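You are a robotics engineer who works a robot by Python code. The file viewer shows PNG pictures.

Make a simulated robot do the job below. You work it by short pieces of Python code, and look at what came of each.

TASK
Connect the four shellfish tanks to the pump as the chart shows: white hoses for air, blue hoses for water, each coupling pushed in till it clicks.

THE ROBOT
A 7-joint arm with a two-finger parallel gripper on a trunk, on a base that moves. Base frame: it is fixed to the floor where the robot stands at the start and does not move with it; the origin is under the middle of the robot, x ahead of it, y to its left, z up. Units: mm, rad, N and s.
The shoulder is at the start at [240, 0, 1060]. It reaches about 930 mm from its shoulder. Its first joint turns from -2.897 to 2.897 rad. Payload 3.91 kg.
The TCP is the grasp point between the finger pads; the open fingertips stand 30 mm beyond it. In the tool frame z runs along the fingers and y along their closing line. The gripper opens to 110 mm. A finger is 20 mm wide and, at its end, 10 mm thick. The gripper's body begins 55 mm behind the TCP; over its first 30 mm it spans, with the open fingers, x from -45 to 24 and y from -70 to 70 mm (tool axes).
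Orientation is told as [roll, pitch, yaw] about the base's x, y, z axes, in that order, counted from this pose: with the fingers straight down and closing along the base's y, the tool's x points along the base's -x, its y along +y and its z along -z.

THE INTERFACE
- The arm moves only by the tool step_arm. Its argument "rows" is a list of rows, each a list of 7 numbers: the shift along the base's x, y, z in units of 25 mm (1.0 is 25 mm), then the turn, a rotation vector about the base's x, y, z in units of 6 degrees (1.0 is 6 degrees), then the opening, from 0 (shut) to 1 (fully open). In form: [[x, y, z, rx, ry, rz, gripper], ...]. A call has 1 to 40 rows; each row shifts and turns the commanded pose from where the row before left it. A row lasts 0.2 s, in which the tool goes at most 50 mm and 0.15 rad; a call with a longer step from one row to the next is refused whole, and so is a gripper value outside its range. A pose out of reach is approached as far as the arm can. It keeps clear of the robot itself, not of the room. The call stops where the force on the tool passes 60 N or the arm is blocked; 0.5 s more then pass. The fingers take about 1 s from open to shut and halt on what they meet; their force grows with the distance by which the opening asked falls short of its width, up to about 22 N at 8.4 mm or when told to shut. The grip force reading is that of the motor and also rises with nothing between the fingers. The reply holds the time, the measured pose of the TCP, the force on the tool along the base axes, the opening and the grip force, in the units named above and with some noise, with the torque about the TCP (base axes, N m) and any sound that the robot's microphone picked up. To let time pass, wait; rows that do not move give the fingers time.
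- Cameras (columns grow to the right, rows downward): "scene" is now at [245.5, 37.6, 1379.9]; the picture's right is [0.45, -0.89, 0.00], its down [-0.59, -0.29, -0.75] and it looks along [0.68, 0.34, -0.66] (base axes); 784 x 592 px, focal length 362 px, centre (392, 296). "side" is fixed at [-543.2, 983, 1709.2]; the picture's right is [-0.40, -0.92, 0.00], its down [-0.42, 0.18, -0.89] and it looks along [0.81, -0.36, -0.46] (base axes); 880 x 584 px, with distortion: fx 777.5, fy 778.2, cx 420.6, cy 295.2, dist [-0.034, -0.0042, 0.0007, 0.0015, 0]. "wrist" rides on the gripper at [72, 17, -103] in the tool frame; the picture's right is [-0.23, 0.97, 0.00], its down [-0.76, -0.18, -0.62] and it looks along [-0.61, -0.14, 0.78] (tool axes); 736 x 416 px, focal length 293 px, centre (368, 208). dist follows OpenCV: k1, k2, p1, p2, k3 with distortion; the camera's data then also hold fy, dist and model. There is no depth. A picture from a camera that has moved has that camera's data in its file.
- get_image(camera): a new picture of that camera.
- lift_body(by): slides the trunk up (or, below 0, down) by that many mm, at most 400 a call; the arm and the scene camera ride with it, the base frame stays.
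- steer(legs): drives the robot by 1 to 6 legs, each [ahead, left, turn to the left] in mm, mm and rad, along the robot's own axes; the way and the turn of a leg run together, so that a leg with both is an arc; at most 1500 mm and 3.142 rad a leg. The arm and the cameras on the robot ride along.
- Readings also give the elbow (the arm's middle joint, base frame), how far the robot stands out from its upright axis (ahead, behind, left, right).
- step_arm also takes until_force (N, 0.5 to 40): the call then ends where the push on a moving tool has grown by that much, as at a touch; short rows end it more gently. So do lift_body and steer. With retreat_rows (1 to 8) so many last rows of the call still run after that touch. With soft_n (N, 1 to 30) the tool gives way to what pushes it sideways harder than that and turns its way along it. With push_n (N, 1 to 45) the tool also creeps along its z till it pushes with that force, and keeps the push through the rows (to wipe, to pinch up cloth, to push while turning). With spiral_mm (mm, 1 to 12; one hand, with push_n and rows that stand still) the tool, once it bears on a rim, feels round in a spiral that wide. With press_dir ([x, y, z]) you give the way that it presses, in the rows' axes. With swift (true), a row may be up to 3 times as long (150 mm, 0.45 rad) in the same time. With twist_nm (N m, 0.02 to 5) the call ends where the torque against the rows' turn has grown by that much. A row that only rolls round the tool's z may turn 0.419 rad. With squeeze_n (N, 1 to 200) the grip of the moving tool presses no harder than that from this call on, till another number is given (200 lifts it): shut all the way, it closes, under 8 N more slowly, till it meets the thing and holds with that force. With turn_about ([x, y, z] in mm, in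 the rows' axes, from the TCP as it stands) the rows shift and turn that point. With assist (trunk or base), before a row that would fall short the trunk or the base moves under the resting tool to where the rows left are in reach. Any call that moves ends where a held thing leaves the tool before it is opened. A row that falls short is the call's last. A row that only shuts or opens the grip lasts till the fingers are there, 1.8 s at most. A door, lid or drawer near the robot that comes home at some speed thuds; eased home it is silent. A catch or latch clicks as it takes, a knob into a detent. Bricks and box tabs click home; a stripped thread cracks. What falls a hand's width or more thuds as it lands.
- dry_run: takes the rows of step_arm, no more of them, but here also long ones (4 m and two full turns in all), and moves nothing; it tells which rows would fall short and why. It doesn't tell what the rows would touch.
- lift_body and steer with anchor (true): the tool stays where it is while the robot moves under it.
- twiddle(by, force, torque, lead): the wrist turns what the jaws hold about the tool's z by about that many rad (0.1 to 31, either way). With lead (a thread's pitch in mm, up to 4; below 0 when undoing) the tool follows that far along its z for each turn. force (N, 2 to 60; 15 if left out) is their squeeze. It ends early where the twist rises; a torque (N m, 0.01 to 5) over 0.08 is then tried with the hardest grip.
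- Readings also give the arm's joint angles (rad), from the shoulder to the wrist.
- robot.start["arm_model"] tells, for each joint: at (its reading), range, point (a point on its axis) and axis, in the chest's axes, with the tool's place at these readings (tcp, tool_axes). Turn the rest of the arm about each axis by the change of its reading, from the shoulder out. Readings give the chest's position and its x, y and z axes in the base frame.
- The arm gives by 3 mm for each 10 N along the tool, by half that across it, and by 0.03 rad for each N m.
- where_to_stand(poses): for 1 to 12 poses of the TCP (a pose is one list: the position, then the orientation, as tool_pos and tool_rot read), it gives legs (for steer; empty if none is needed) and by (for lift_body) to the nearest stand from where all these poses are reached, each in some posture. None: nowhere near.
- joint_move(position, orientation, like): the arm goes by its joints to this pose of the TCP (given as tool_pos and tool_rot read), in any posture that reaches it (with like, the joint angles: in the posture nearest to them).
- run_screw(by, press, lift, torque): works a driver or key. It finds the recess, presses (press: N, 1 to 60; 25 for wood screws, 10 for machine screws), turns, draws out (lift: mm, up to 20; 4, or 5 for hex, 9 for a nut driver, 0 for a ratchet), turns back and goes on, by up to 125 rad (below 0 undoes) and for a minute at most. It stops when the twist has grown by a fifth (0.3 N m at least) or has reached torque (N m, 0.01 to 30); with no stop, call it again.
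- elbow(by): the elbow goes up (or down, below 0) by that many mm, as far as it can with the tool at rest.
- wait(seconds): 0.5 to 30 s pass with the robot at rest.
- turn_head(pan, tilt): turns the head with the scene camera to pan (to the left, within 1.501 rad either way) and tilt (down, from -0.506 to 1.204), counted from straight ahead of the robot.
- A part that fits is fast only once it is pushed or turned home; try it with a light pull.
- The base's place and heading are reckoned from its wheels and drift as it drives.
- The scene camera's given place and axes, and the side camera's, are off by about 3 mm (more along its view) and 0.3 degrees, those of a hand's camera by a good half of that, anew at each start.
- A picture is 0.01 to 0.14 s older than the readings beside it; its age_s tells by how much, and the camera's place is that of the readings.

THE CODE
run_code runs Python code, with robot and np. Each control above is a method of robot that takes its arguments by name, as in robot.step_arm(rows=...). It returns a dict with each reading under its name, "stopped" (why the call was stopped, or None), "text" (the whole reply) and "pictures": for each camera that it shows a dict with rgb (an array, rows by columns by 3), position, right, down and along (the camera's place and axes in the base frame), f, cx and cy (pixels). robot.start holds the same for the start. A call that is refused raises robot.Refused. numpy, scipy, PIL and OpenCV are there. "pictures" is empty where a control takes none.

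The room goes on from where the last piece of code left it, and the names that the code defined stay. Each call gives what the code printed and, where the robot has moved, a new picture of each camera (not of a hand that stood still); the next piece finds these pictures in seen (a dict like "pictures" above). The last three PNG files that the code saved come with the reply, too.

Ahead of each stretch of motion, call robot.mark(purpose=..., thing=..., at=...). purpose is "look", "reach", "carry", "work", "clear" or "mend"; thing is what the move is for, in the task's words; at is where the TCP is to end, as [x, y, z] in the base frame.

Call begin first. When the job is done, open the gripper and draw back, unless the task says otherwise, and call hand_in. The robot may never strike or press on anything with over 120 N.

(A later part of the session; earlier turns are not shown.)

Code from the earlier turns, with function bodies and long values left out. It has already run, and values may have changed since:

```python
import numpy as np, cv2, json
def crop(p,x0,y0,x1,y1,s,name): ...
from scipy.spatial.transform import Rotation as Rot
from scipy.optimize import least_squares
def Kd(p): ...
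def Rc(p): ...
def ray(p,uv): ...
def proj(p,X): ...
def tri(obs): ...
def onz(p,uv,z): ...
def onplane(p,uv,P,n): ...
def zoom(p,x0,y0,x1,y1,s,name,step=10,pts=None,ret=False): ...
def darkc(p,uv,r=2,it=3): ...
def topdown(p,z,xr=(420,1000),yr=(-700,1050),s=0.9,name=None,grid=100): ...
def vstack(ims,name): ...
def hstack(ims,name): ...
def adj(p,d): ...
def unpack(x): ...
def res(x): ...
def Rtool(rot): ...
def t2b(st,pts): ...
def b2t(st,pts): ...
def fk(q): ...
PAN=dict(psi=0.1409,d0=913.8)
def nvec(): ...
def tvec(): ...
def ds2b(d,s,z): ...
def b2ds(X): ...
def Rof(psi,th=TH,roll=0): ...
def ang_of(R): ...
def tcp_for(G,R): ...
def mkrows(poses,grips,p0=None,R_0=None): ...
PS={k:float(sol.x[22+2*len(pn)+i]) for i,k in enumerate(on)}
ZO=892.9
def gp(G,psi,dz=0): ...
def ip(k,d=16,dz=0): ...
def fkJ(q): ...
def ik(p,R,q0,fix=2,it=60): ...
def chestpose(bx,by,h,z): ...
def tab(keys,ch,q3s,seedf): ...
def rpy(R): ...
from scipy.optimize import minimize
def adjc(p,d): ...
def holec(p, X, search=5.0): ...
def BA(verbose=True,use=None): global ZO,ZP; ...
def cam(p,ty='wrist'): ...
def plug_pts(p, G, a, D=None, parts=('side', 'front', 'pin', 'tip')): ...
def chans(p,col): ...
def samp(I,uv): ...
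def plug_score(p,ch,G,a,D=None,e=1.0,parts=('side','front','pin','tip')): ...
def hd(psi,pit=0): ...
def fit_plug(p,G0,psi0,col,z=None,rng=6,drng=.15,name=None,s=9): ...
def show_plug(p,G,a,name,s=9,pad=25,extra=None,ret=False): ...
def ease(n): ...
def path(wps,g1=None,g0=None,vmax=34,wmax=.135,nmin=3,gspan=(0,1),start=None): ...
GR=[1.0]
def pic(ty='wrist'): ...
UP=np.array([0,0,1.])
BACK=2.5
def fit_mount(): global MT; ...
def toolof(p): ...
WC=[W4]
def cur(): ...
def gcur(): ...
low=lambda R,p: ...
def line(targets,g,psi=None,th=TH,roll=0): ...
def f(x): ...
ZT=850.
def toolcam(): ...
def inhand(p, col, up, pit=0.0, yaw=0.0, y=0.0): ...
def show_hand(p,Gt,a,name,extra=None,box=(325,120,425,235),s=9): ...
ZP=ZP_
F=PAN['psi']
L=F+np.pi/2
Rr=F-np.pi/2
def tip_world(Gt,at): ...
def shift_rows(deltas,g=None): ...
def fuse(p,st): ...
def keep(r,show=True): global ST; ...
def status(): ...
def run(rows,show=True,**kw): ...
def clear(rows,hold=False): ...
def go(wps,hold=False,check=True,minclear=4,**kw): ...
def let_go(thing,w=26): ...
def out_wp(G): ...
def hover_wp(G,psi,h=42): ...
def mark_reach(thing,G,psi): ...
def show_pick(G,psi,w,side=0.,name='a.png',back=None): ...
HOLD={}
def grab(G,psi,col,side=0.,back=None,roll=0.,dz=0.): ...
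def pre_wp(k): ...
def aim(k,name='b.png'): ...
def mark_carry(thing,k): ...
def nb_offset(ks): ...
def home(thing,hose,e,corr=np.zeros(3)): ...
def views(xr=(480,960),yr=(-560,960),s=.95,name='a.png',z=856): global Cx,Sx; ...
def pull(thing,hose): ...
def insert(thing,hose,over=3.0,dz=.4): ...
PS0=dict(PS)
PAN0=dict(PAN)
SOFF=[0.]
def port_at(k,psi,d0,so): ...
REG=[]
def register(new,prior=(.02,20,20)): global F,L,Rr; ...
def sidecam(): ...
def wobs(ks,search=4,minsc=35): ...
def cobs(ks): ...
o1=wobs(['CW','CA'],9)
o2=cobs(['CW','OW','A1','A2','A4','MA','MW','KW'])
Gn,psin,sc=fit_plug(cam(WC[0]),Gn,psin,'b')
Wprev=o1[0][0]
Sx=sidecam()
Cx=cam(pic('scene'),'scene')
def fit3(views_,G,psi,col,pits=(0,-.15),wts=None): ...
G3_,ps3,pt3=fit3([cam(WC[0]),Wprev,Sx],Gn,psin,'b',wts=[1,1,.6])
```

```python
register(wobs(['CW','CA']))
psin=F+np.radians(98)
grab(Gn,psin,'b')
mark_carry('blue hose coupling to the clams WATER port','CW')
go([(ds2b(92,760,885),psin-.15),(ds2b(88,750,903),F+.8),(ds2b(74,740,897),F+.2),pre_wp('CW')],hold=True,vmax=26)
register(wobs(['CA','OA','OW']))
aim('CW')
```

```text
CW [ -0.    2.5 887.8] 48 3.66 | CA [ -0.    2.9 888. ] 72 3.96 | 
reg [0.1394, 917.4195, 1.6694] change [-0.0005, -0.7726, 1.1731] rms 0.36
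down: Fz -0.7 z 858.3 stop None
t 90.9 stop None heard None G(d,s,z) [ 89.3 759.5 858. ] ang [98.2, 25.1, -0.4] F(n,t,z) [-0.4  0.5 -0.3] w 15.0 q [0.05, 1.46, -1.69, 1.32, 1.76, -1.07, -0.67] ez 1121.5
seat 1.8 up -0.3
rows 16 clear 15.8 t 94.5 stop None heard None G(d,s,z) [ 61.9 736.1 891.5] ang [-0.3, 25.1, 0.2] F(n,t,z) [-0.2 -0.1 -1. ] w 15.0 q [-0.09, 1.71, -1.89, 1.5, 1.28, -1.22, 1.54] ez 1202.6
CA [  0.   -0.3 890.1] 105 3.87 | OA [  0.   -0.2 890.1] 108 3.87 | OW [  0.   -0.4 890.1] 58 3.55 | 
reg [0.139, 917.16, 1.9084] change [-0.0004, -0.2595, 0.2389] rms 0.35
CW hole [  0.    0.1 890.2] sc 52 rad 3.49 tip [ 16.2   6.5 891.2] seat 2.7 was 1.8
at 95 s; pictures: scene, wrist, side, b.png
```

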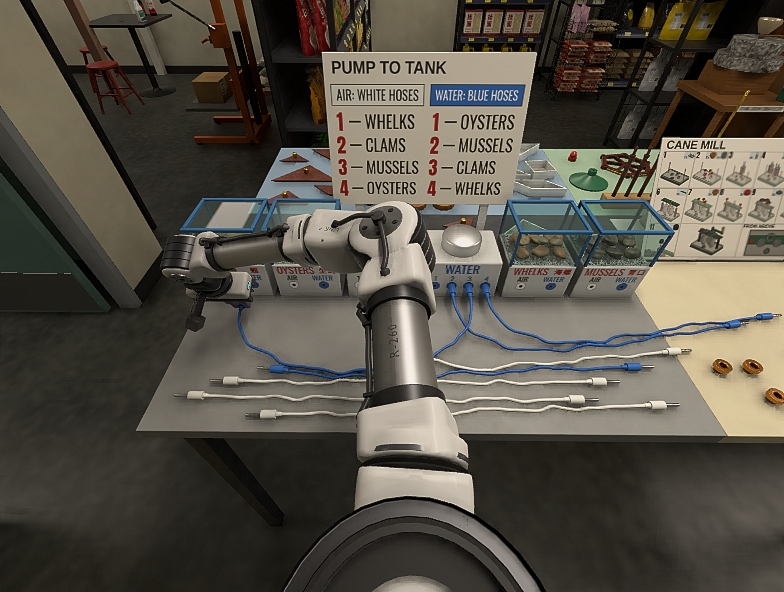

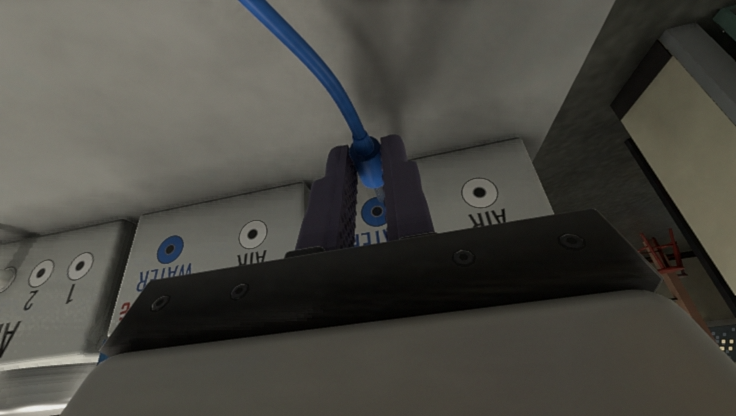

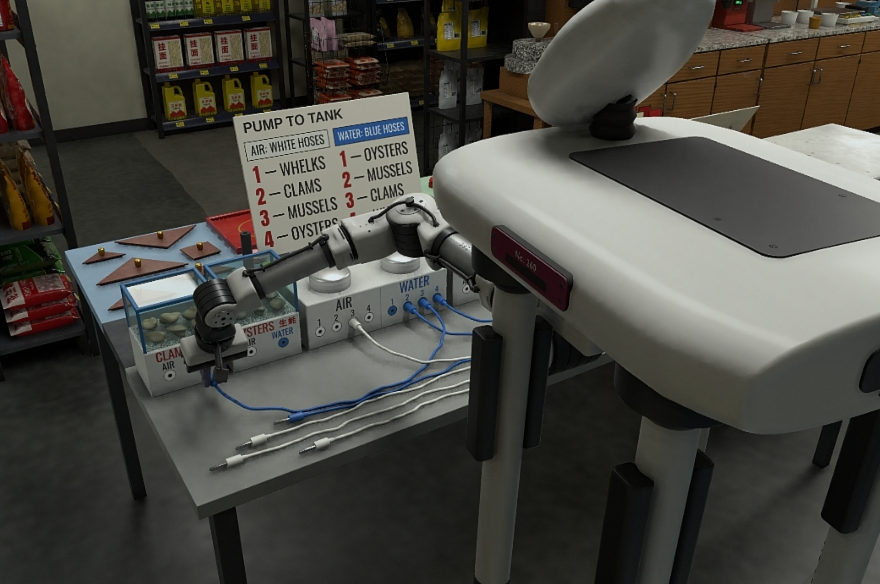

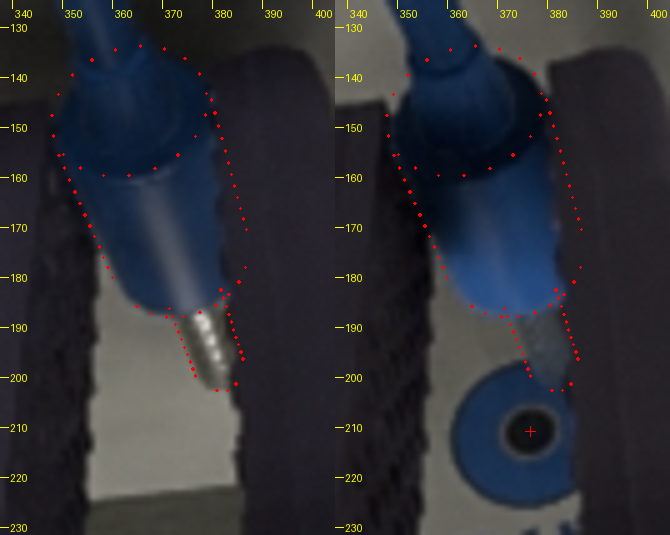

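```python
HOLD['H']=HOLD['H']-tvec()*.2
insert('blue hose coupling into the clams WATER port','B1',dz=.5)
def views(xr=(480,960),yr=(-560,960),s=.95,name='a.png',z=856,side=True):
    global Sx,Cx
    Sx=sidecam();Cx=cam(pic('scene'),'scene')
    vstack(([topdown(Sx,z,xr=xr,yr=yr,s=s)] if side else [])+[topdown(Cx,z,xr=xr,yr=yr,s=s)],name)
views(xr=(460,820),yr=(330,930),s=1.6)
```

```text
t 96.6 stop None heard None G(d,s,z) [ 36.3 729.5 890.8] ang [-0.3, 25.0, 0.1] F(n,t,z) [-1.2 -1.6 -0.4] w 15.0 q [-0.09, 1.7, -1.9, 1.41, 1.31, -1.19, 1.47] ez 1201.0
t 98.4 stop None heard snap G(d,s,z) [ 16.5 729.8 890.3] ang [-0.2, 24.6, 0.3] F(n,t,z) [-9.3 -3.4 -0.6] w 14.5 q [-0.11, 1.68, -1.88, 1.32, 1.32, -1.19, 1.39] ez 1191.5
t 99.3 stop None heard None G(d,s,z) [ 16.2 729.4 890. ] ang [-0.2, 25.4, 0.3] F(n,t,z) [ 4.7 -0.4 -0.7] w 14.5 q [-0.11, 1.68, -1.88, 1.34, 1.3, -1.18, 1.41] ez 1193.9
pull 4.7 moved -0.3 face gap 0.0
at 99 s; pictures: scene, wrist, side, a.png
```

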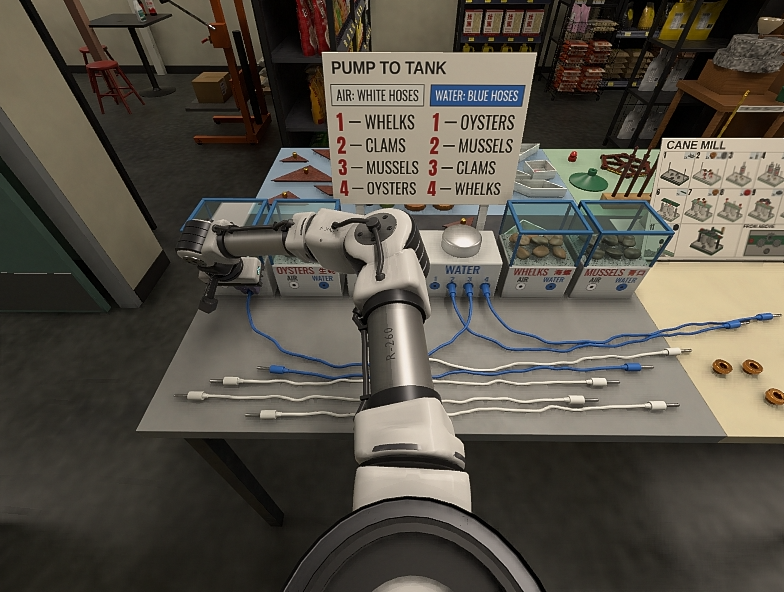

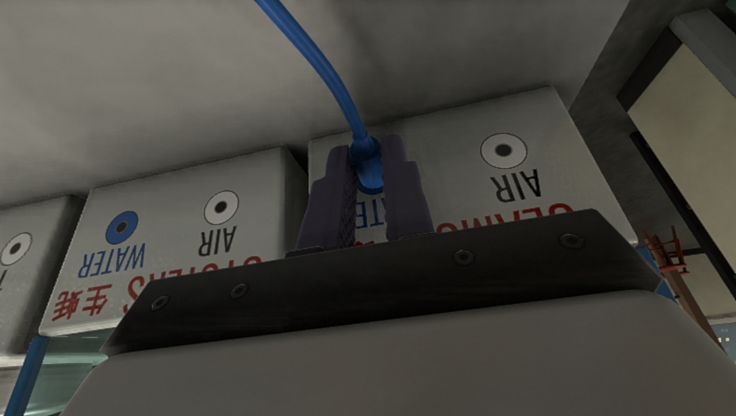

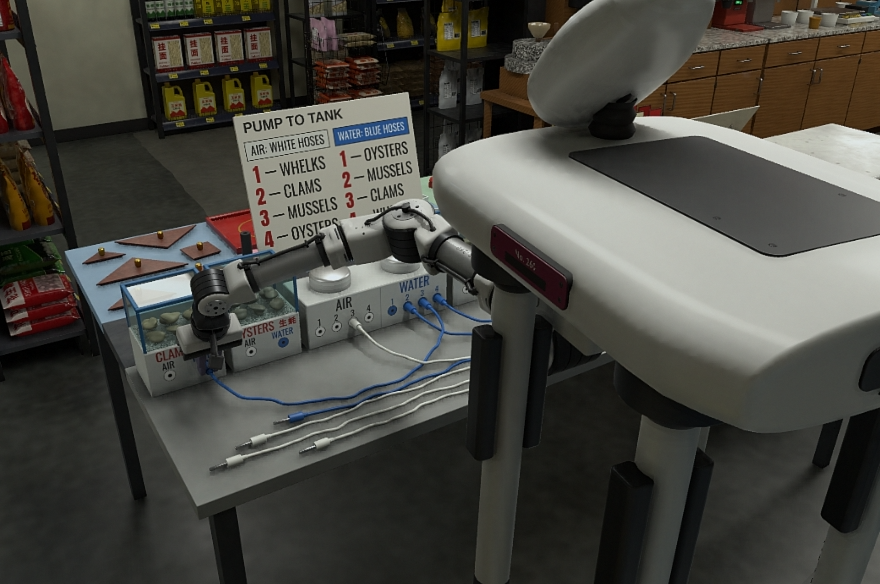

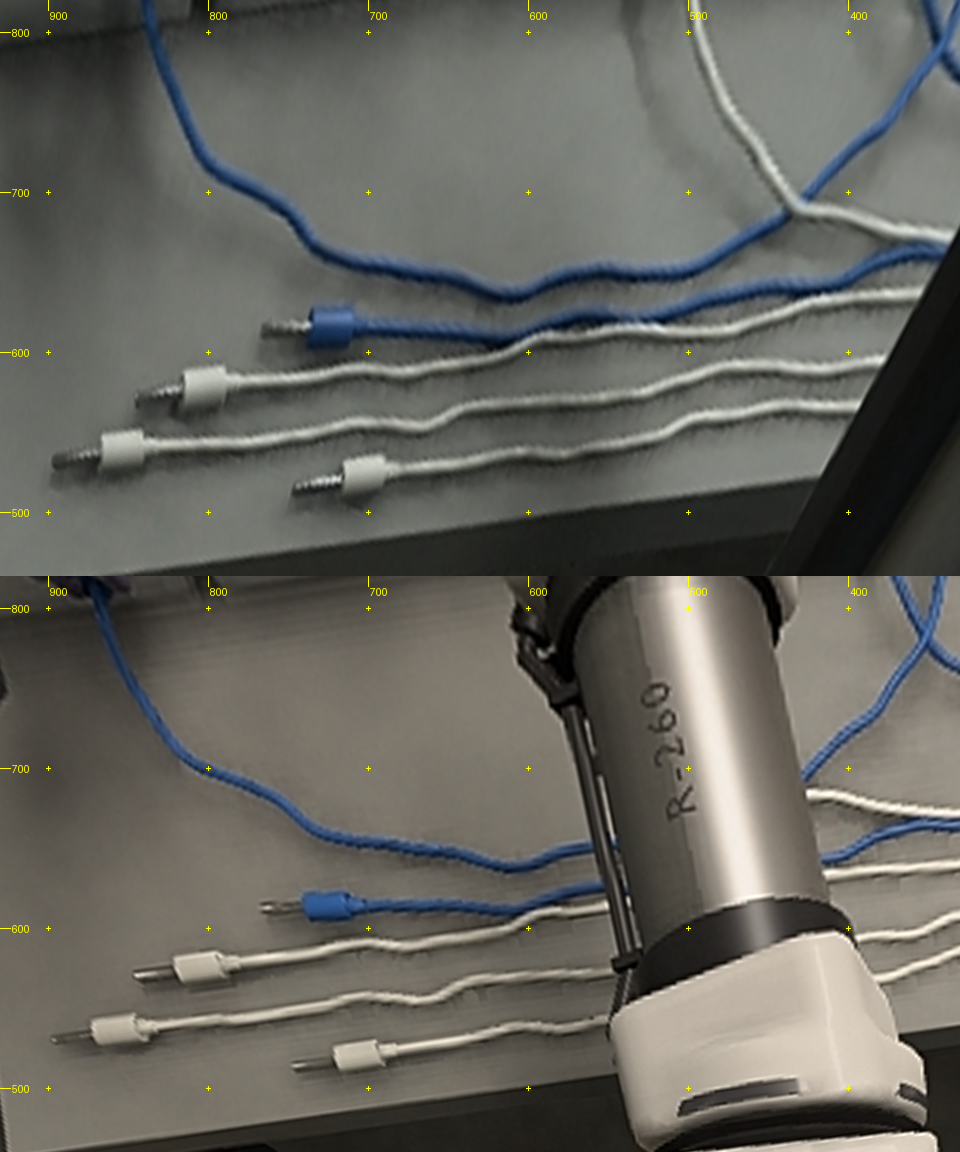

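```python
def locate(xy,psi,col,p=None):
    G,ps,sc=fit_plug(p or Cx,np.r_[xy,ZP],psi,col,rng=6,drng=0.);print('est',b2ds(G),round(sc,2));return G
def refine(G,psi,col,w,**kw):
    G,psi,sc=fit_plug(cam(WC[0]),G,psi,col,**kw);print('plug',b2ds(G),'hd',round(np.degrees(psi-F),1),'sc',round(sc,2));show_pick(G,psi,w);return G,psi
psin=L-.13;Gn=locate([613,727],psin,'b')
G_=let_go('blue hose coupling in the clams WATER port')
mark_reach('blue hose coupling',Gn,psin)
go([out_wp(G_),(ds2b(125,680,945),F+.8),hover_wp(Gn,psin)],g1=24/110)
Gn,psin=refine(Gn,psin,'b',24)
```

```text
est [209.9 630.4 857.8] 0.65
rows 20 clear 11.1 t 104.6 stop None heard None G(d,s,z) [209.7 627.8 897.8] ang [82.7, 24.9, -0.2] F(n,t,z) [-0.7 -0.4  0. ] w 24.8 q [0.52, 1.68, -1.79, 2.09, 1.58, -0.9, -0.05] ez 1195.0
plug [210.9 630.5 857.8] hd 84.3 sc 0.5
at 105 s; pictures: scene, wrist, side, a.png
```

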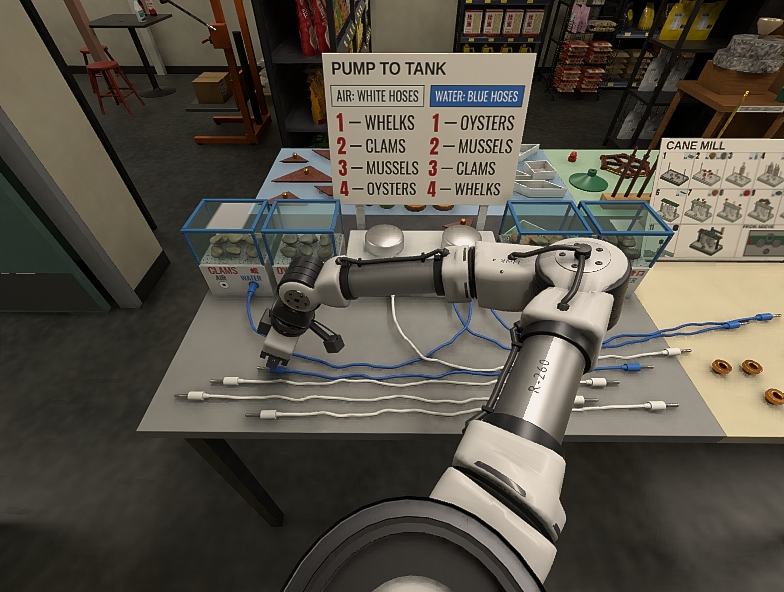

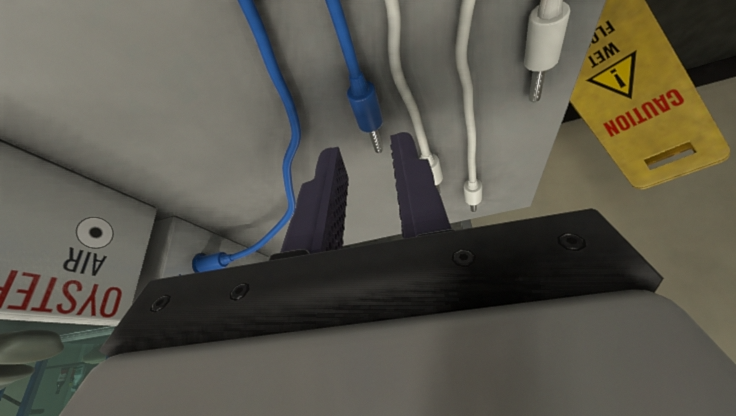

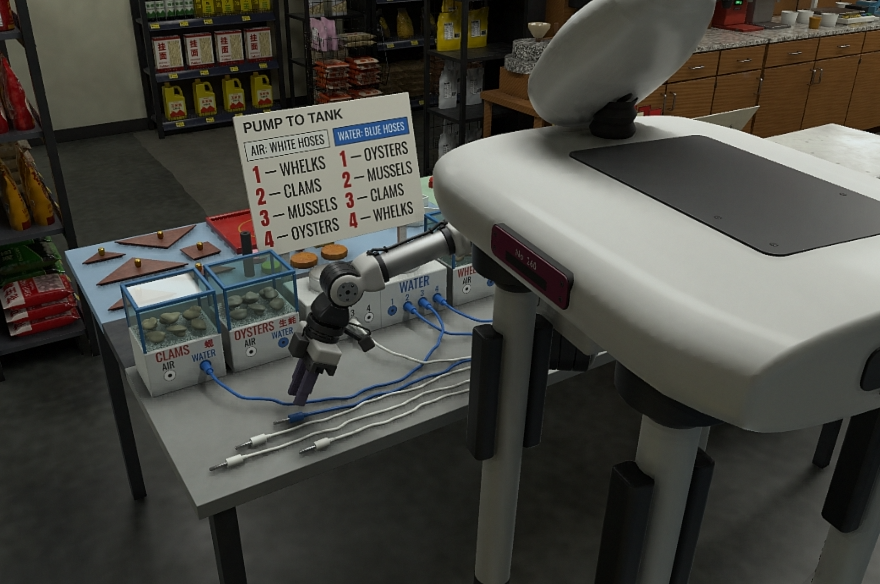

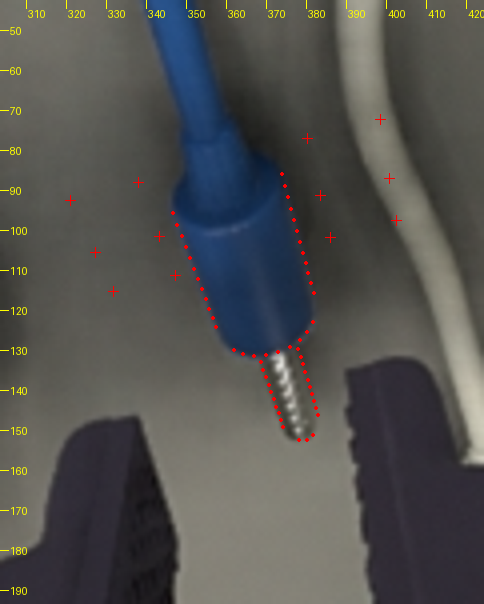

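```python
def rel(uvs,G,psi,z=ZT+3):
    a=hd(psi);b=np.cross(UP,a)
    for uv in uvs:
        X=onz(cam(WC[0]),uv,z)-G;print(uv,round(X@a,1),round(X@b,1),end=' | ')
rel([(393.5,55),(395.5,74),(402,90),(409,105),(414,120),(417,135)],Gn,psin)
```

```text
(393.5, 55) -23.3 20.9 | (395.5, 74) -12.0 20.3 | (402, 90) -0.2 22.3 | (409, 105) 12.4 25.0 | (414, 120) 26.2 26.8 | (417, 135) 41.6 27.5 |
at 105 s; pictures: none, as the robot has not moved
```

```python
def grab(G,psi,col,side=0.,back=None,roll=0.,dz=0.,ahead=0.,w=None):
    a=hd(psi);b=np.cross(UP,a);tg=np.r_[G[:2],ZP+.3+dz]-a*(BACK if back is None else back)+b*side
    g0=gcur();h=g0[2]-tg[2];t1=tg+a*ahead;e=np.r_[(g0-t1)[:2],0]
    T=[t1+UP*h*f+e*fe for f,fe in((.82,.5),(.55,.1),(.3,0),(.12,0),(.03,0),(0,0))]
    if ahead:T+=[tg+a*ahead*f for f in(.7,.3,0)]
    r=run(line(T,GR[0] if w is None else w/110,psi,roll=roll),show=False);Fz=r['ft_force'][2];z1=gcur()[2]
    print('down: Fz',Fz,'z',round(z1,1),'stop',r['stopped'])
    assert Fz<3.5 and r['stopped'] is None
    r=run([[0,0,0,0,0,0,0.]],show=False);status()
    assert 13<r['gripper_width']<16
    up=ZP-(z1+gcur()[2])/2;al,Gt,at=inhand(WC[0],col,up);HOLD.update(col=col,up=up,al=al,Gt=Gt,at=at,img=WC[0]);print('seat',round(al,1),'up',round(up,1))
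grab(Gn,psin,'b',side=-1.5,ahead=12,w=21)
mark_carry('blue hose coupling to the oysters WATER port','OW')
go([(ds2b(200,630,895),psin-.1),(ds2b(150,610,930),F+.8),(ds2b(92,580,905),F+.15),pre_wp('OW')],hold=True,vmax=26)
register(wobs(['OA','A1','A2']))
aim('OW')
```

```text
down: Fz -0.3 z 859.9 stop None
t 107.6 stop None heard None G(d,s,z) [210.1 628.5 859.9] ang [84.4, 24.9, -0.2] F(n,t,z) [-0.2 -0.5 -0.9] w 14.5 q [0.51, 1.64, -1.86, 2.06, 1.53, -0.86, -0.09] ez 1172.3
seat 3.7 up -2.1
rows 16 clear 17.7 t 111.3 stop None heard None G(d,s,z) [ 62.5 572.1 891. ] ang [-0.0, 24.9, 0.1] F(n,t,z) [ 0.3 -0.1 -0.1] w 14.5 q [0.35, 1.73, -1.85, 1.83, 1.2, -1.17, 1.46] ez 1210.8
OA [ -0.   -0.4 889.3] 117 3.86 | A1 [  0.   -0.4 889.2] 120 3.88 | A2 [  0.   -0.5 889.1] 118 3.87 | 
reg [0.1388, 916.9635, 2.0281] change [-0.0003, -0.1965, 0.1198] rms 0.33
OW hole [  0.   -0.2 889.2] sc 60 rad 3.51 tip [ 15.8   7.2 888.9] seat 3.7 was 3.7
at 112 s; pictures: scene, wrist, side, b.png
```

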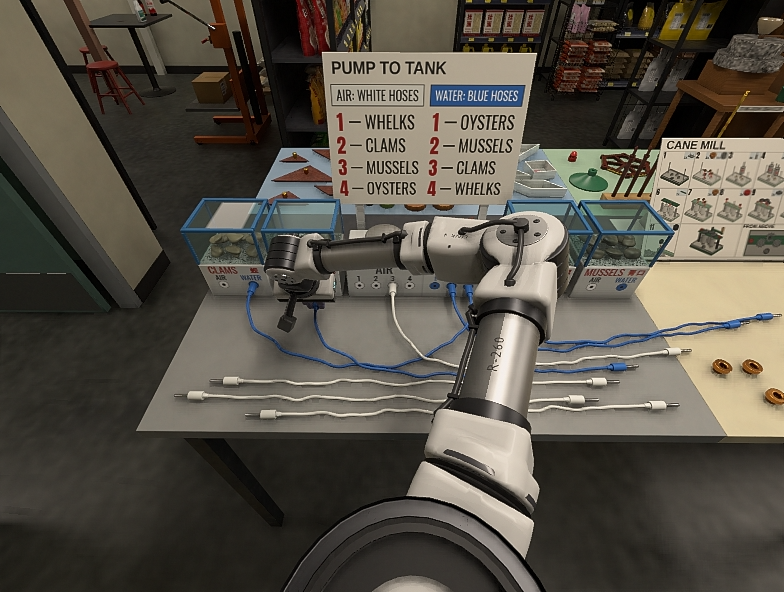

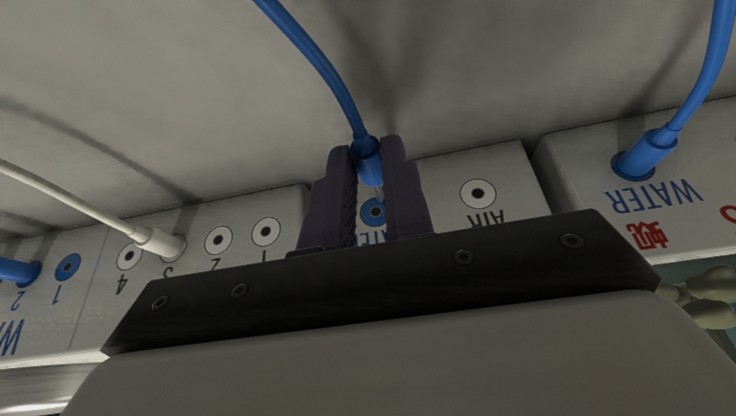

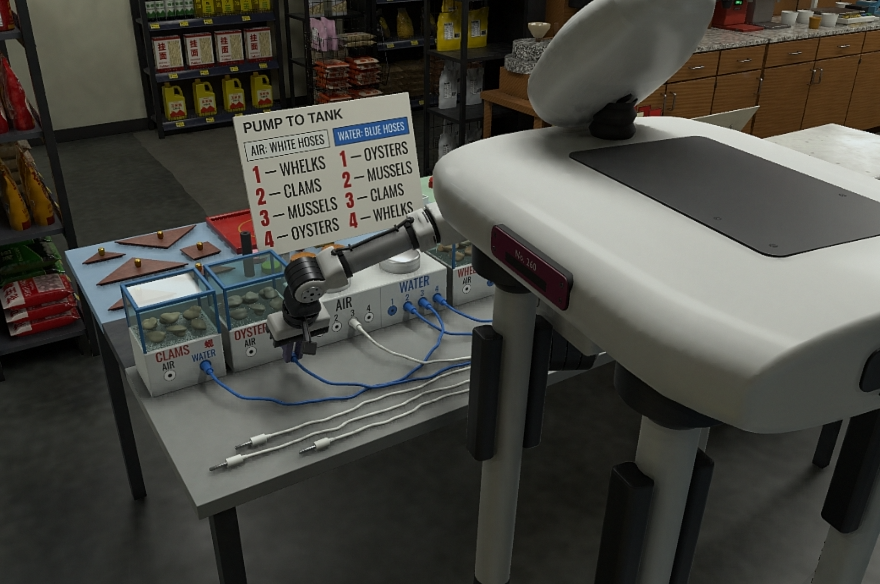

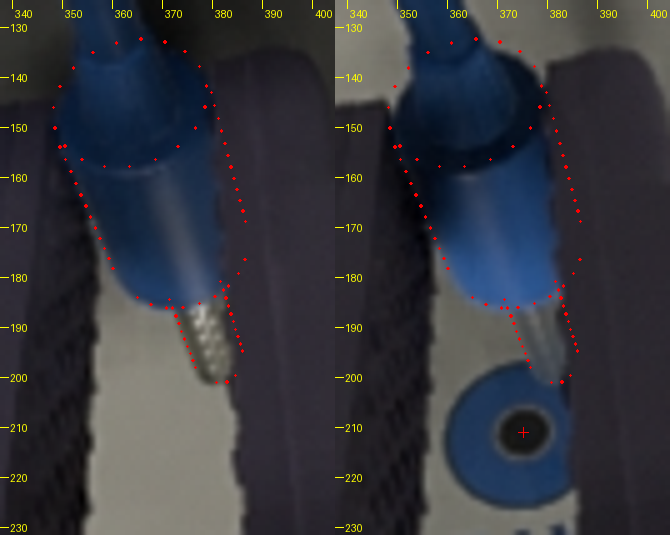

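```python
insert('blue hose coupling into the oysters WATER port','B4',dz=.5)
Cx=cam(pic('scene'),'scene');Sx=sidecam()
psin=L;Gn=locate(ds2b(240,714,0)[:2],psin,'w')
G_=let_go('blue hose coupling in the oysters WATER port')
mark_reach('white hose coupling',Gn,psin)
go([out_wp(G_),(ds2b(135,640,950),F+.8),hover_wp(Gn,psin)],g1=27/110)
Gn,psin=refine(Gn,psin,'w',27)
```

```text
t 113.8 stop None heard None G(d,s,z) [ 36.4 563.8 891.8] ang [-0.0, 24.5, -0.0] F(n,t,z) [-2.5 -0.3 -2.1] w 14.5 q [0.34, 1.71, -1.84, 1.74, 1.23, -1.16, 1.37] ez 1201.3
t 115.5 stop None heard snap G(d,s,z) [ 17.3 564.6 892.3] ang [-0.2, 24.3, -0.1] F(n,t,z) [-8.4 -3.7  0. ] w 14.5 q [0.31, 1.71, -1.85, 1.66, 1.26, -1.15, 1.32] ez 1197.7
t 116.4 stop None heard None G(d,s,z) [ 17.5 564.4 890.8] ang [0.0, 25.0, 0.2] F(n,t,z) [ 3.1  1.  -0.5] w 14.5 q [0.32, 1.71, -1.85, 1.68, 1.24, -1.14, 1.33] ez 1198.0
pull 3.1 moved 0.2 face gap 0.3
est [236.7 715.2 857.8] 0.61
rows 21 clear 10.9 t 121.9 stop None heard None G(d,s,z) [237.9 714.1 898. ] ang [89.8, 24.9, -0.1] F(n,t,z) [-0.1  0.   0.5] w 26.5 q [0.3, 1.64, -1.75, 2.01, 1.56, -0.94, -0.02] ez 1180.6
plug [237.5 715.9 857.8] hd 90.2 sc 0.47
at 122 s; pictures: scene, wrist, side, a.png
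```

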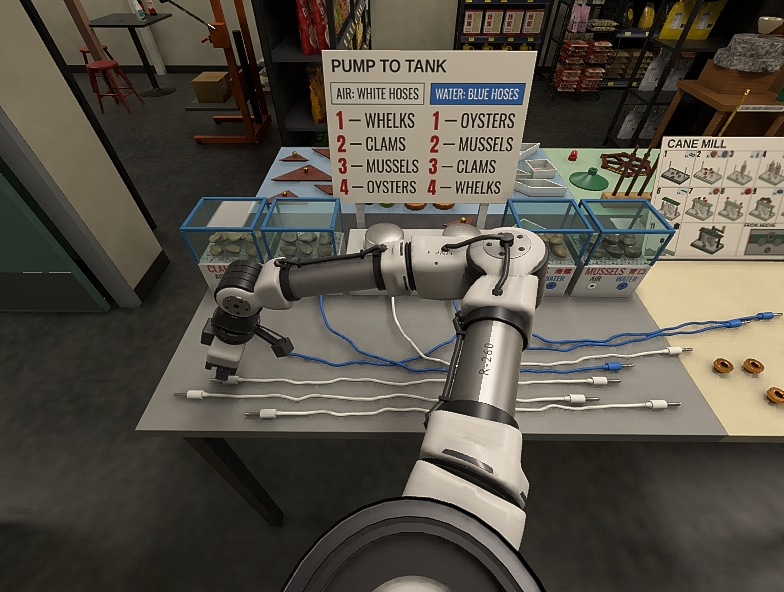

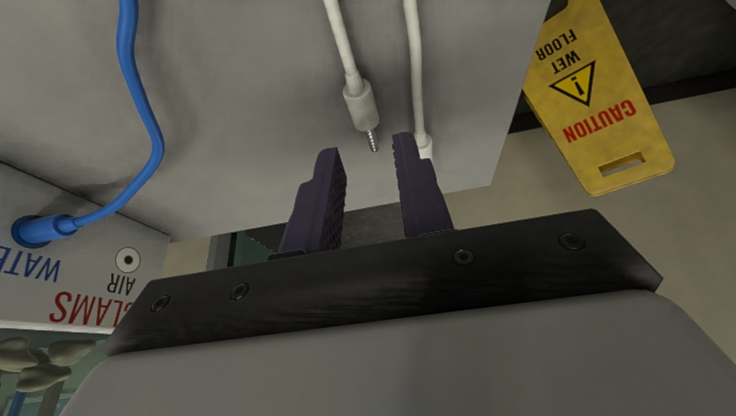

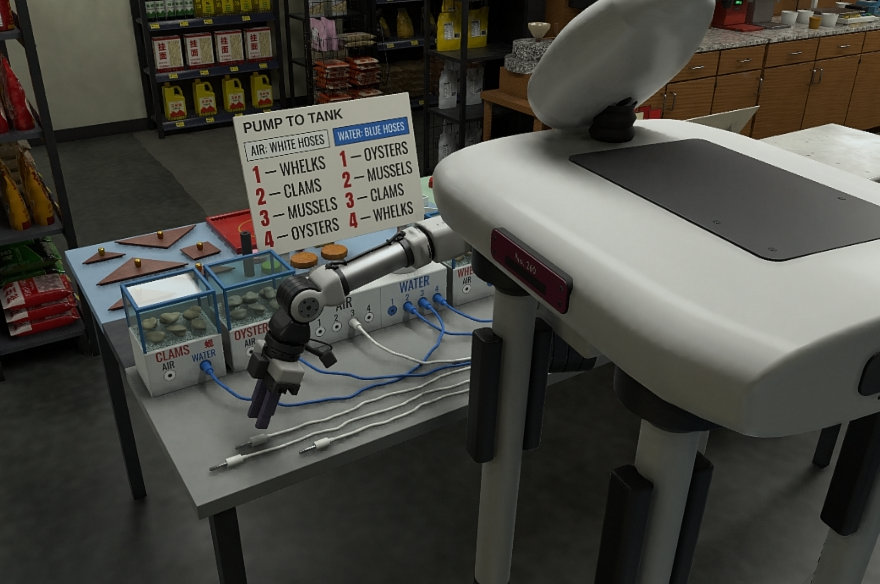

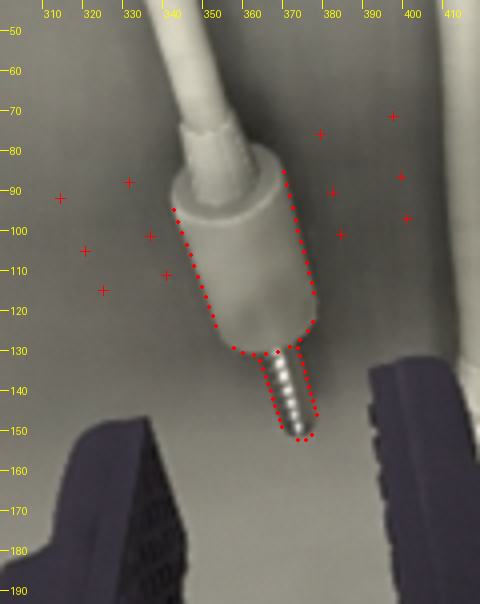

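```python
def grab(G,psi,col,side=0.,back=None,roll=0.,dz=0.,ahead=0.,w=None):
    a=hd(psi);b=np.cross(UP,a);g0=gcur();dz=dz+.4*np.clip(g0[2]-(ZP+42),-2.5,2.5)
    tg=np.r_[G[:2],ZP+.2+dz]-a*(BACK if back is None else back)+b*side
    h=g0[2]-tg[2];t1=tg+a*ahead;e=np.r_[(g0-t1)[:2],0]
    T=[t1+UP*h*f+e*fe for f,fe in((.82,.5),(.55,.1),(.3,0),(.12,0),(.03,0),(0,0))]
    if ahead:T+=[tg+a*ahead*f for f in(.7,.3,0)]
    r=run(line(T,GR[0] if w is None else w/110,psi,roll=roll),show=False);Fz=r['ft_force'][2];z1=gcur()[2]
    print('down: Fz',Fz,'z',round(z1,1),'stop',r['stopped'])
    assert Fz<3.5 and r['stopped'] is None
    r=run([[0,0,0,0,0,0,0.]],show=False);status()
    assert 13<r['gripper_width']<16
    up=ZP-(z1+gcur()[2])/2;al,Gt,at=inhand(WC[0],col,up);HOLD.update(col=col,up=up,al=al,Gt=Gt,at=at,img=WC[0]);print('seat',round(al,1),'up',round(up,1))
grab(Gn,psin,'w')
mark_carry('white hose coupling to the oysters AIR port','OA')
go([(ds2b(225,715,895),psin-.1),(ds2b(165,685,932),F+.8),(ds2b(95,650,908),F+.15),pre_wp('OA')],hold=True,vmax=28)
aim('OA')
```

```text
down: Fz 0.4 z 858.0 stop None
t 124.3 stop None heard None G(d,s,z) [237.7 714.7 857.9] ang [90.2, 24.9, -0.0] F(n,t,z) [-0.4  0.3 -0.8] w 14.5 q [0.29, 1.6, -1.82, 1.99, 1.5, -0.9, -0.02] ez 1157.2
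seat 2.3 up -0.1
rows 18 clear 16.3 t 128.4 stop None heard None G(d,s,z) [ 60.9 641.2 888.3] ang [-0.1, 25.1, 0.2] F(n,t,z) [-0.  -0.3  0.2] w 14.4 q [0.18, 1.71, -1.83, 1.72, 1.22, -1.23, 1.5] ez 1193.6
OA hole [  0.   -0.7 889.1] sc 96 rad 3.95 tip [ 15.4   6.1 888.2] seat 2.5 was 2.3
at 129 s; pictures: scene, wrist, side, b.png
```

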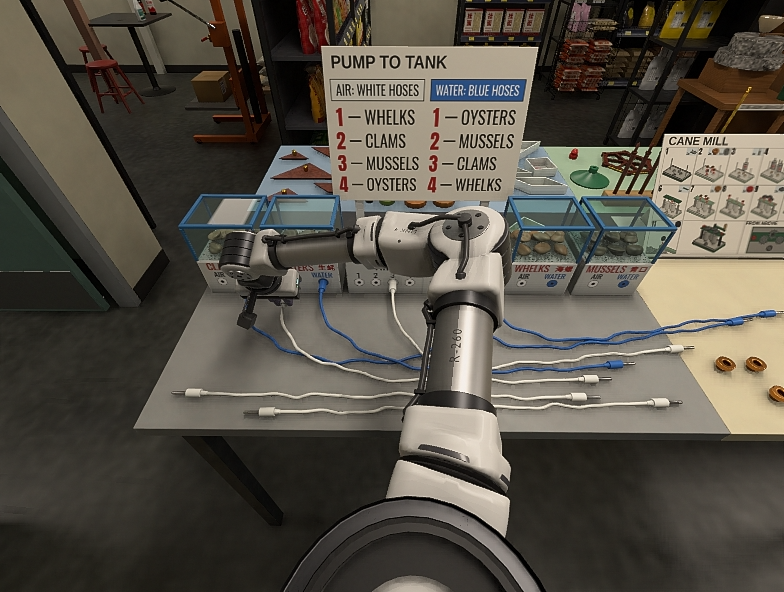

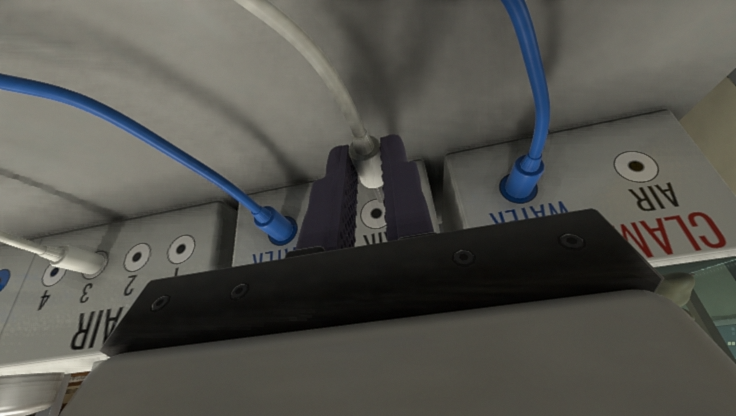

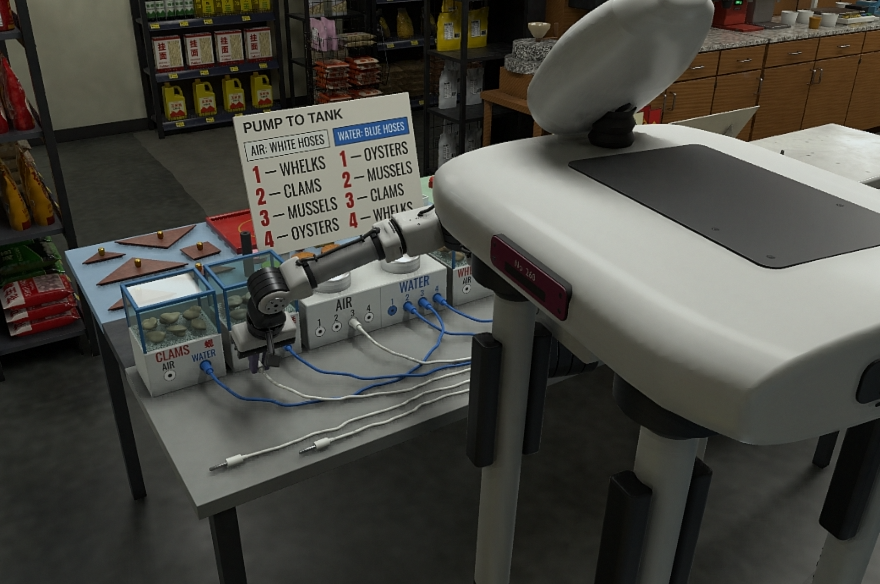

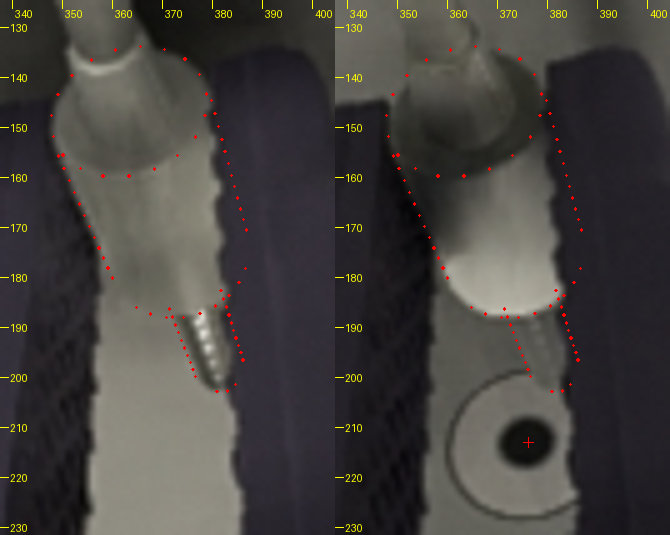

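```python
def plug_in(thing,hose):
    e=gcur()-pre_wp(HOLD['port'])[0];HOLD['H']=HOLD['H']+tvec()*.3*np.clip(e@tvec(),-2,2)
    return insert(thing,hose,dz=.4+.35*np.clip(e[2],-2.5,2.5))
plug_in('white hose coupling into the oysters AIR port','Wb')
Cx=cam(pic('scene'),'scene')
psin=L;Gn=locate(ds2b(270,772,0)[:2],psin,'w')
G_=let_go('white hose coupling in the oysters AIR port')
mark_reach('white hose coupling',Gn,psin)
go([out_wp(G_),(ds2b(150,705,950),F+.8),hover_wp(Gn,psin)],g1=30/110)
Gn,psin=refine(Gn,psin,'w',30)
```

```text
t 131.6 stop None heard None G(d,s,z) [ 34.  633.7 890.3] ang [0.2, 24.7, 0.4] F(n,t,z) [-2.3  1.6 -2.4] w 14.4 q [0.18, 1.69, -1.82, 1.63, 1.24, -1.21, 1.41] ez 1190.4
t 133.4 stop None heard snap G(d,s,z) [ 16.9 633.9 890.4] ang [0.1, 24.4, 0.3] F(n,t,z) [-9.5  0.1 -1.2] w 14.4 q [0.15, 1.68, -1.82, 1.56, 1.26, -1.2, 1.35] ez 1185.0
t 134.3 stop None heard None G(d,s,z) [ 16.7 633.9 890.5] ang [0.2, 25.0, 0.4] F(n,t,z) [ 2.2  2.5 -1.7] w 14.4 q [0.16, 1.68, -1.82, 1.57, 1.24, -1.19, 1.37] ez 1185.1
pull 2.2 moved -0.2 face gap 0.7
est [268.3 770.9 857.8] 0.65
rows 21 clear 9.2 t 140.3 stop None heard None G(d,s,z) [268.7 771.2 899.7] ang [89.5, 25.1, -0.5] F(n,t,z) [-0.3 -0.8  0.1] w 29.8 q [0.15, 1.63, -1.74, 2.0, 1.48, -0.96, 0.16] ez 1170.6
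plug [269.  774.  857.8] hd 89.7 sc 0.48
at 140 s; pictures: scene, wrist, side, a.png
```

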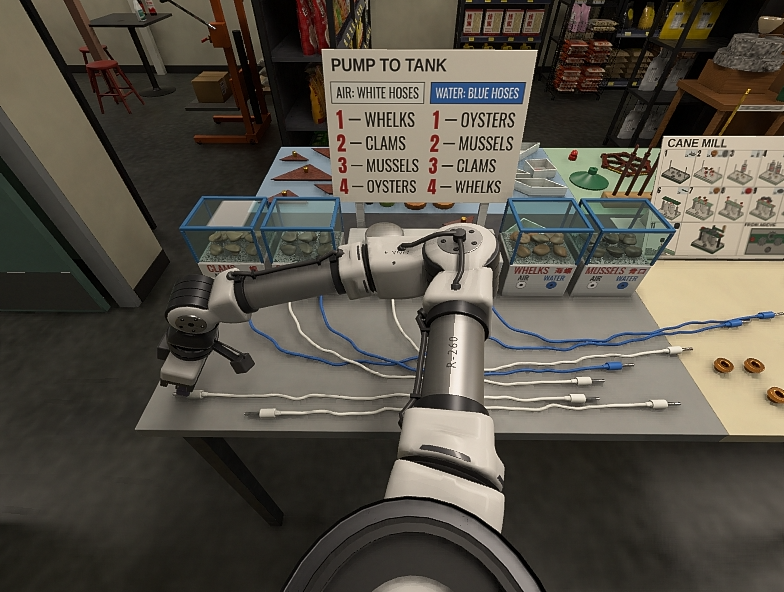

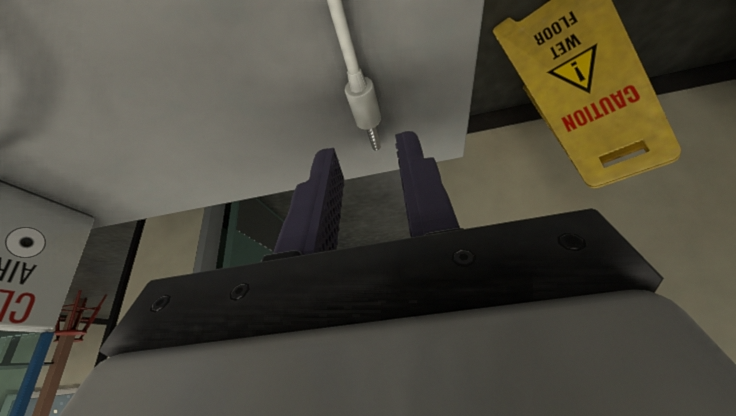

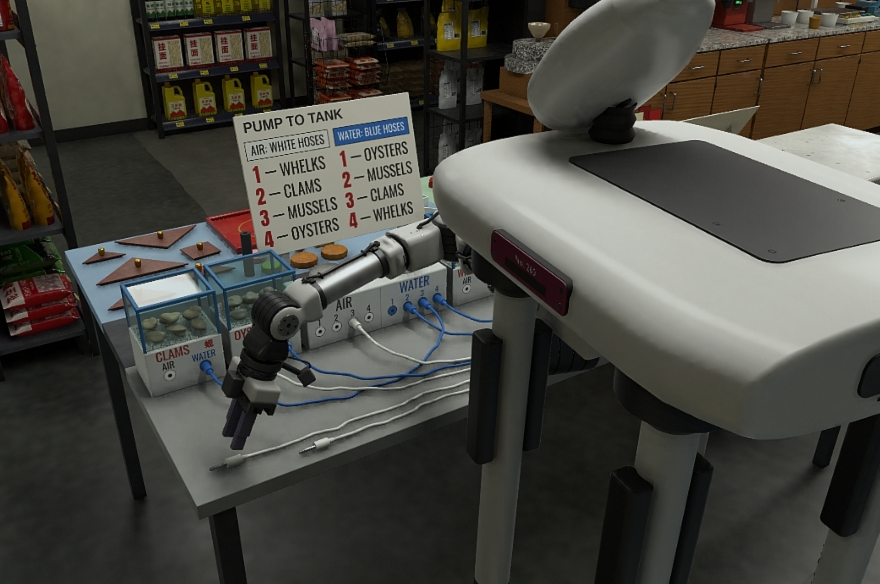

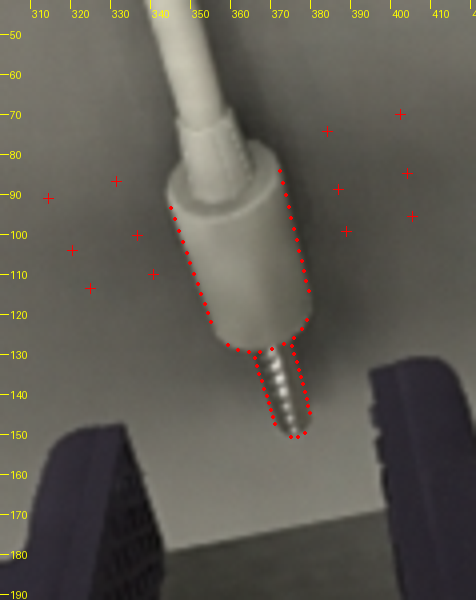

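```python
def plug_in(thing,hose):
    e=gcur()-pre_wp(HOLD['port'])[0]
    return insert(thing,hose,dz=.15+.35*np.clip(e[2],-2.5,2.5))
grab(Gn,psin,'w')
mark_carry('white hose coupling to the clams AIR port','CA')
go([(ds2b(255,778,892),psin-.1),(ds2b(180,800,922),F+.8),(ds2b(98,808,903),F+.15),pre_wp('CA')],hold=True,vmax=28)
aim('CA')
```

```text
down: Fz -0.4 z 857.1 stop None
t 142.6 stop None heard None G(d,s,z) [271.1 771.5 857. ] ang [90.0, 25.1, 0.1] F(n,t,z) [0.2 0.2 0. ] w 14.5 q [0.14, 1.56, -1.81, 1.97, 1.41, -0.92, 0.15] ez 1150.7
seat -0.2 up 0.7
rows 17 clear 13.8 t 146.5 stop None heard None G(d,s,z) [ 57.9 806.7 890.3] ang [0.0, 25.4, 0.2] F(n,t,z) [-0.  -0.1 -0.2] w 14.5 q [-0.26, 1.59, -1.77, 1.26, 1.2, -1.31, 1.47] ez 1165.7
CA hole [ -0.    0.8 890. ] sc 89 rad 3.94 tip [ 15.    6.8 891.3] seat -0.1 was -0.2
at 147 s; pictures: scene, wrist, side, b.png
```

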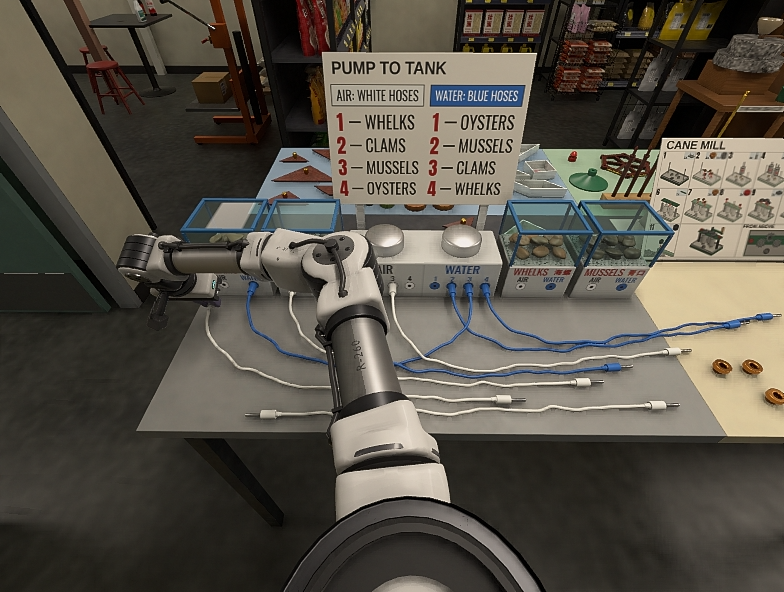

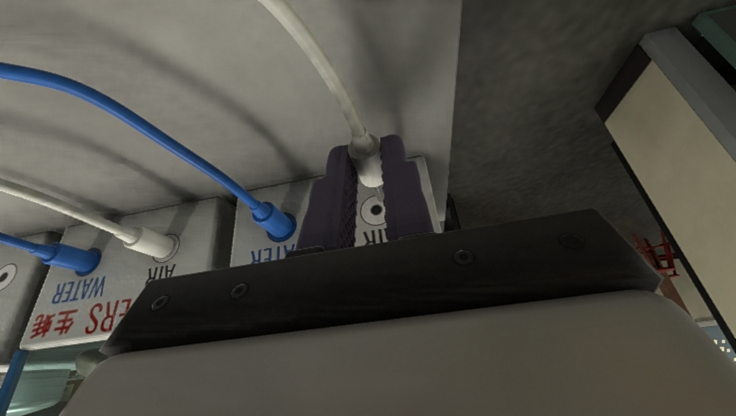

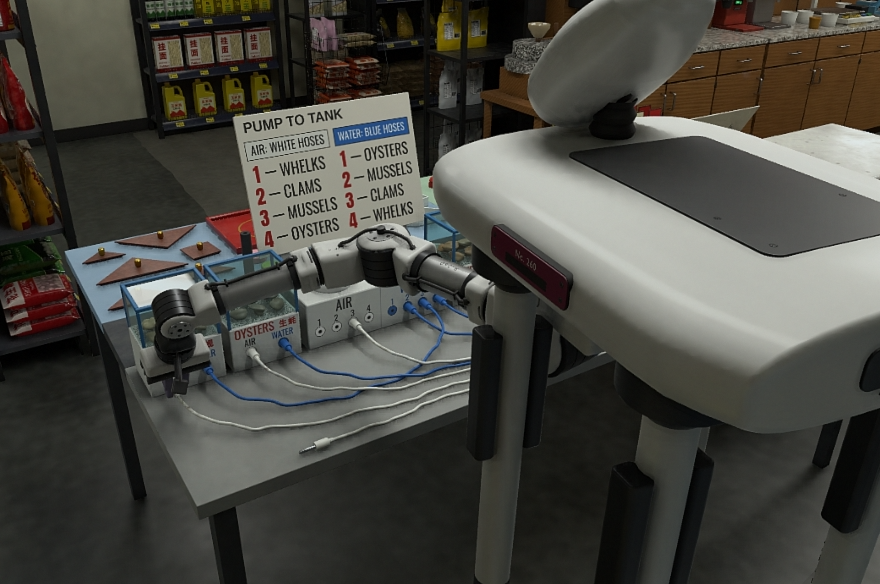

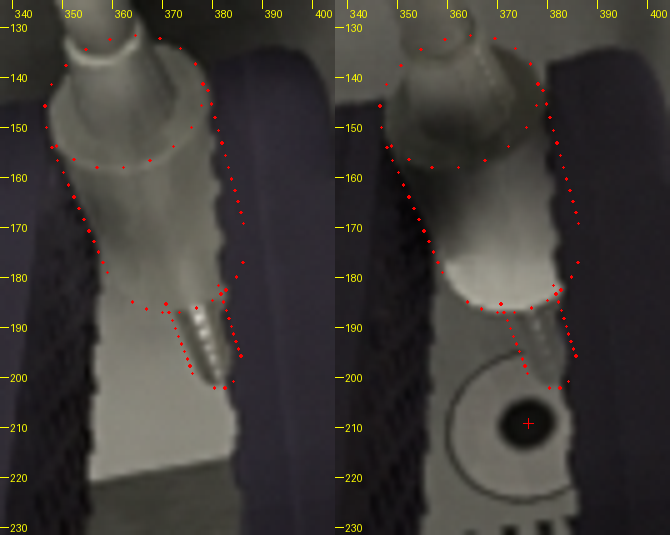

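```python
HOLD['up']=0.1;aim('CA');HOLD['H']=HOLD['H']-tvec()*.3
plug_in('white hose coupling into the clams AIR port','Wc')
Cx=cam(pic('scene'),'scene')
psin=L;Gn=locate(ds2b(306,626,0)[:2],psin,'w')
G_=let_go('white hose coupling in the clams AIR port')
mark_reach('white hose coupling',Gn,psin)
go([out_wp(G_),(ds2b(170,715,950),F+.8),hover_wp(Gn,psin)],g1=30/110)
Gn,psin=refine(Gn,psin,'w',30)
```

```text
CA hole [ -0.    0.8 890. ] sc 89 rad 3.94 tip [ 13.9   6.8 890.7] seat 1.0 was -0.2
t 149.8 stop None heard None G(d,s,z) [ 33.4 799.2 888.5] ang [-0.2, 25.1, -0.0] F(n,t,z) [-1.2 -2.1  0.2] w 14.5 q [-0.27, 1.59, -1.78, 1.18, 1.23, -1.29, 1.4] ez 1160.9
t 151.8 stop None heard snap G(d,s,z) [ 14.4 799.  889.8] ang [-0.3, 24.8, -0.1] F(n,t,z) [-9.9 -5.9  0.6] w 14.5 q [-0.3, 1.57, -1.76, 1.07, 1.24, -1.28, 1.32] ez 1154.6
t 152.7 stop None heard None G(d,s,z) [ 14.7 800.  889.8] ang [-0.3, 25.1, 0.1] F(n,t,z) [ 2.8 -2.3  0.1] w 14.4 q [-0.3, 1.57, -1.76, 1.09, 1.23, -1.28, 1.33] ez 1155.0
pull 2.8 moved 0.2 face gap 0.2
est [304.6 625.1 857.8] 0.63
rows 21 clear 8.0 t 158.6 stop None heard None G(d,s,z) [306.1 622.  899.5] ang [90.2, 24.9, 0.1] F(n,t,z) [-0.2  0.  -0.5] w 30.0 q [0.6, 1.64, -1.76, 2.35, 1.48, -0.96, 0.03] ez 1177.2
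plug [306.2 627.4 857.8] hd 92.0 sc 0.5
at 159 s; pictures: scene, wrist, side, b.png, a.png
```

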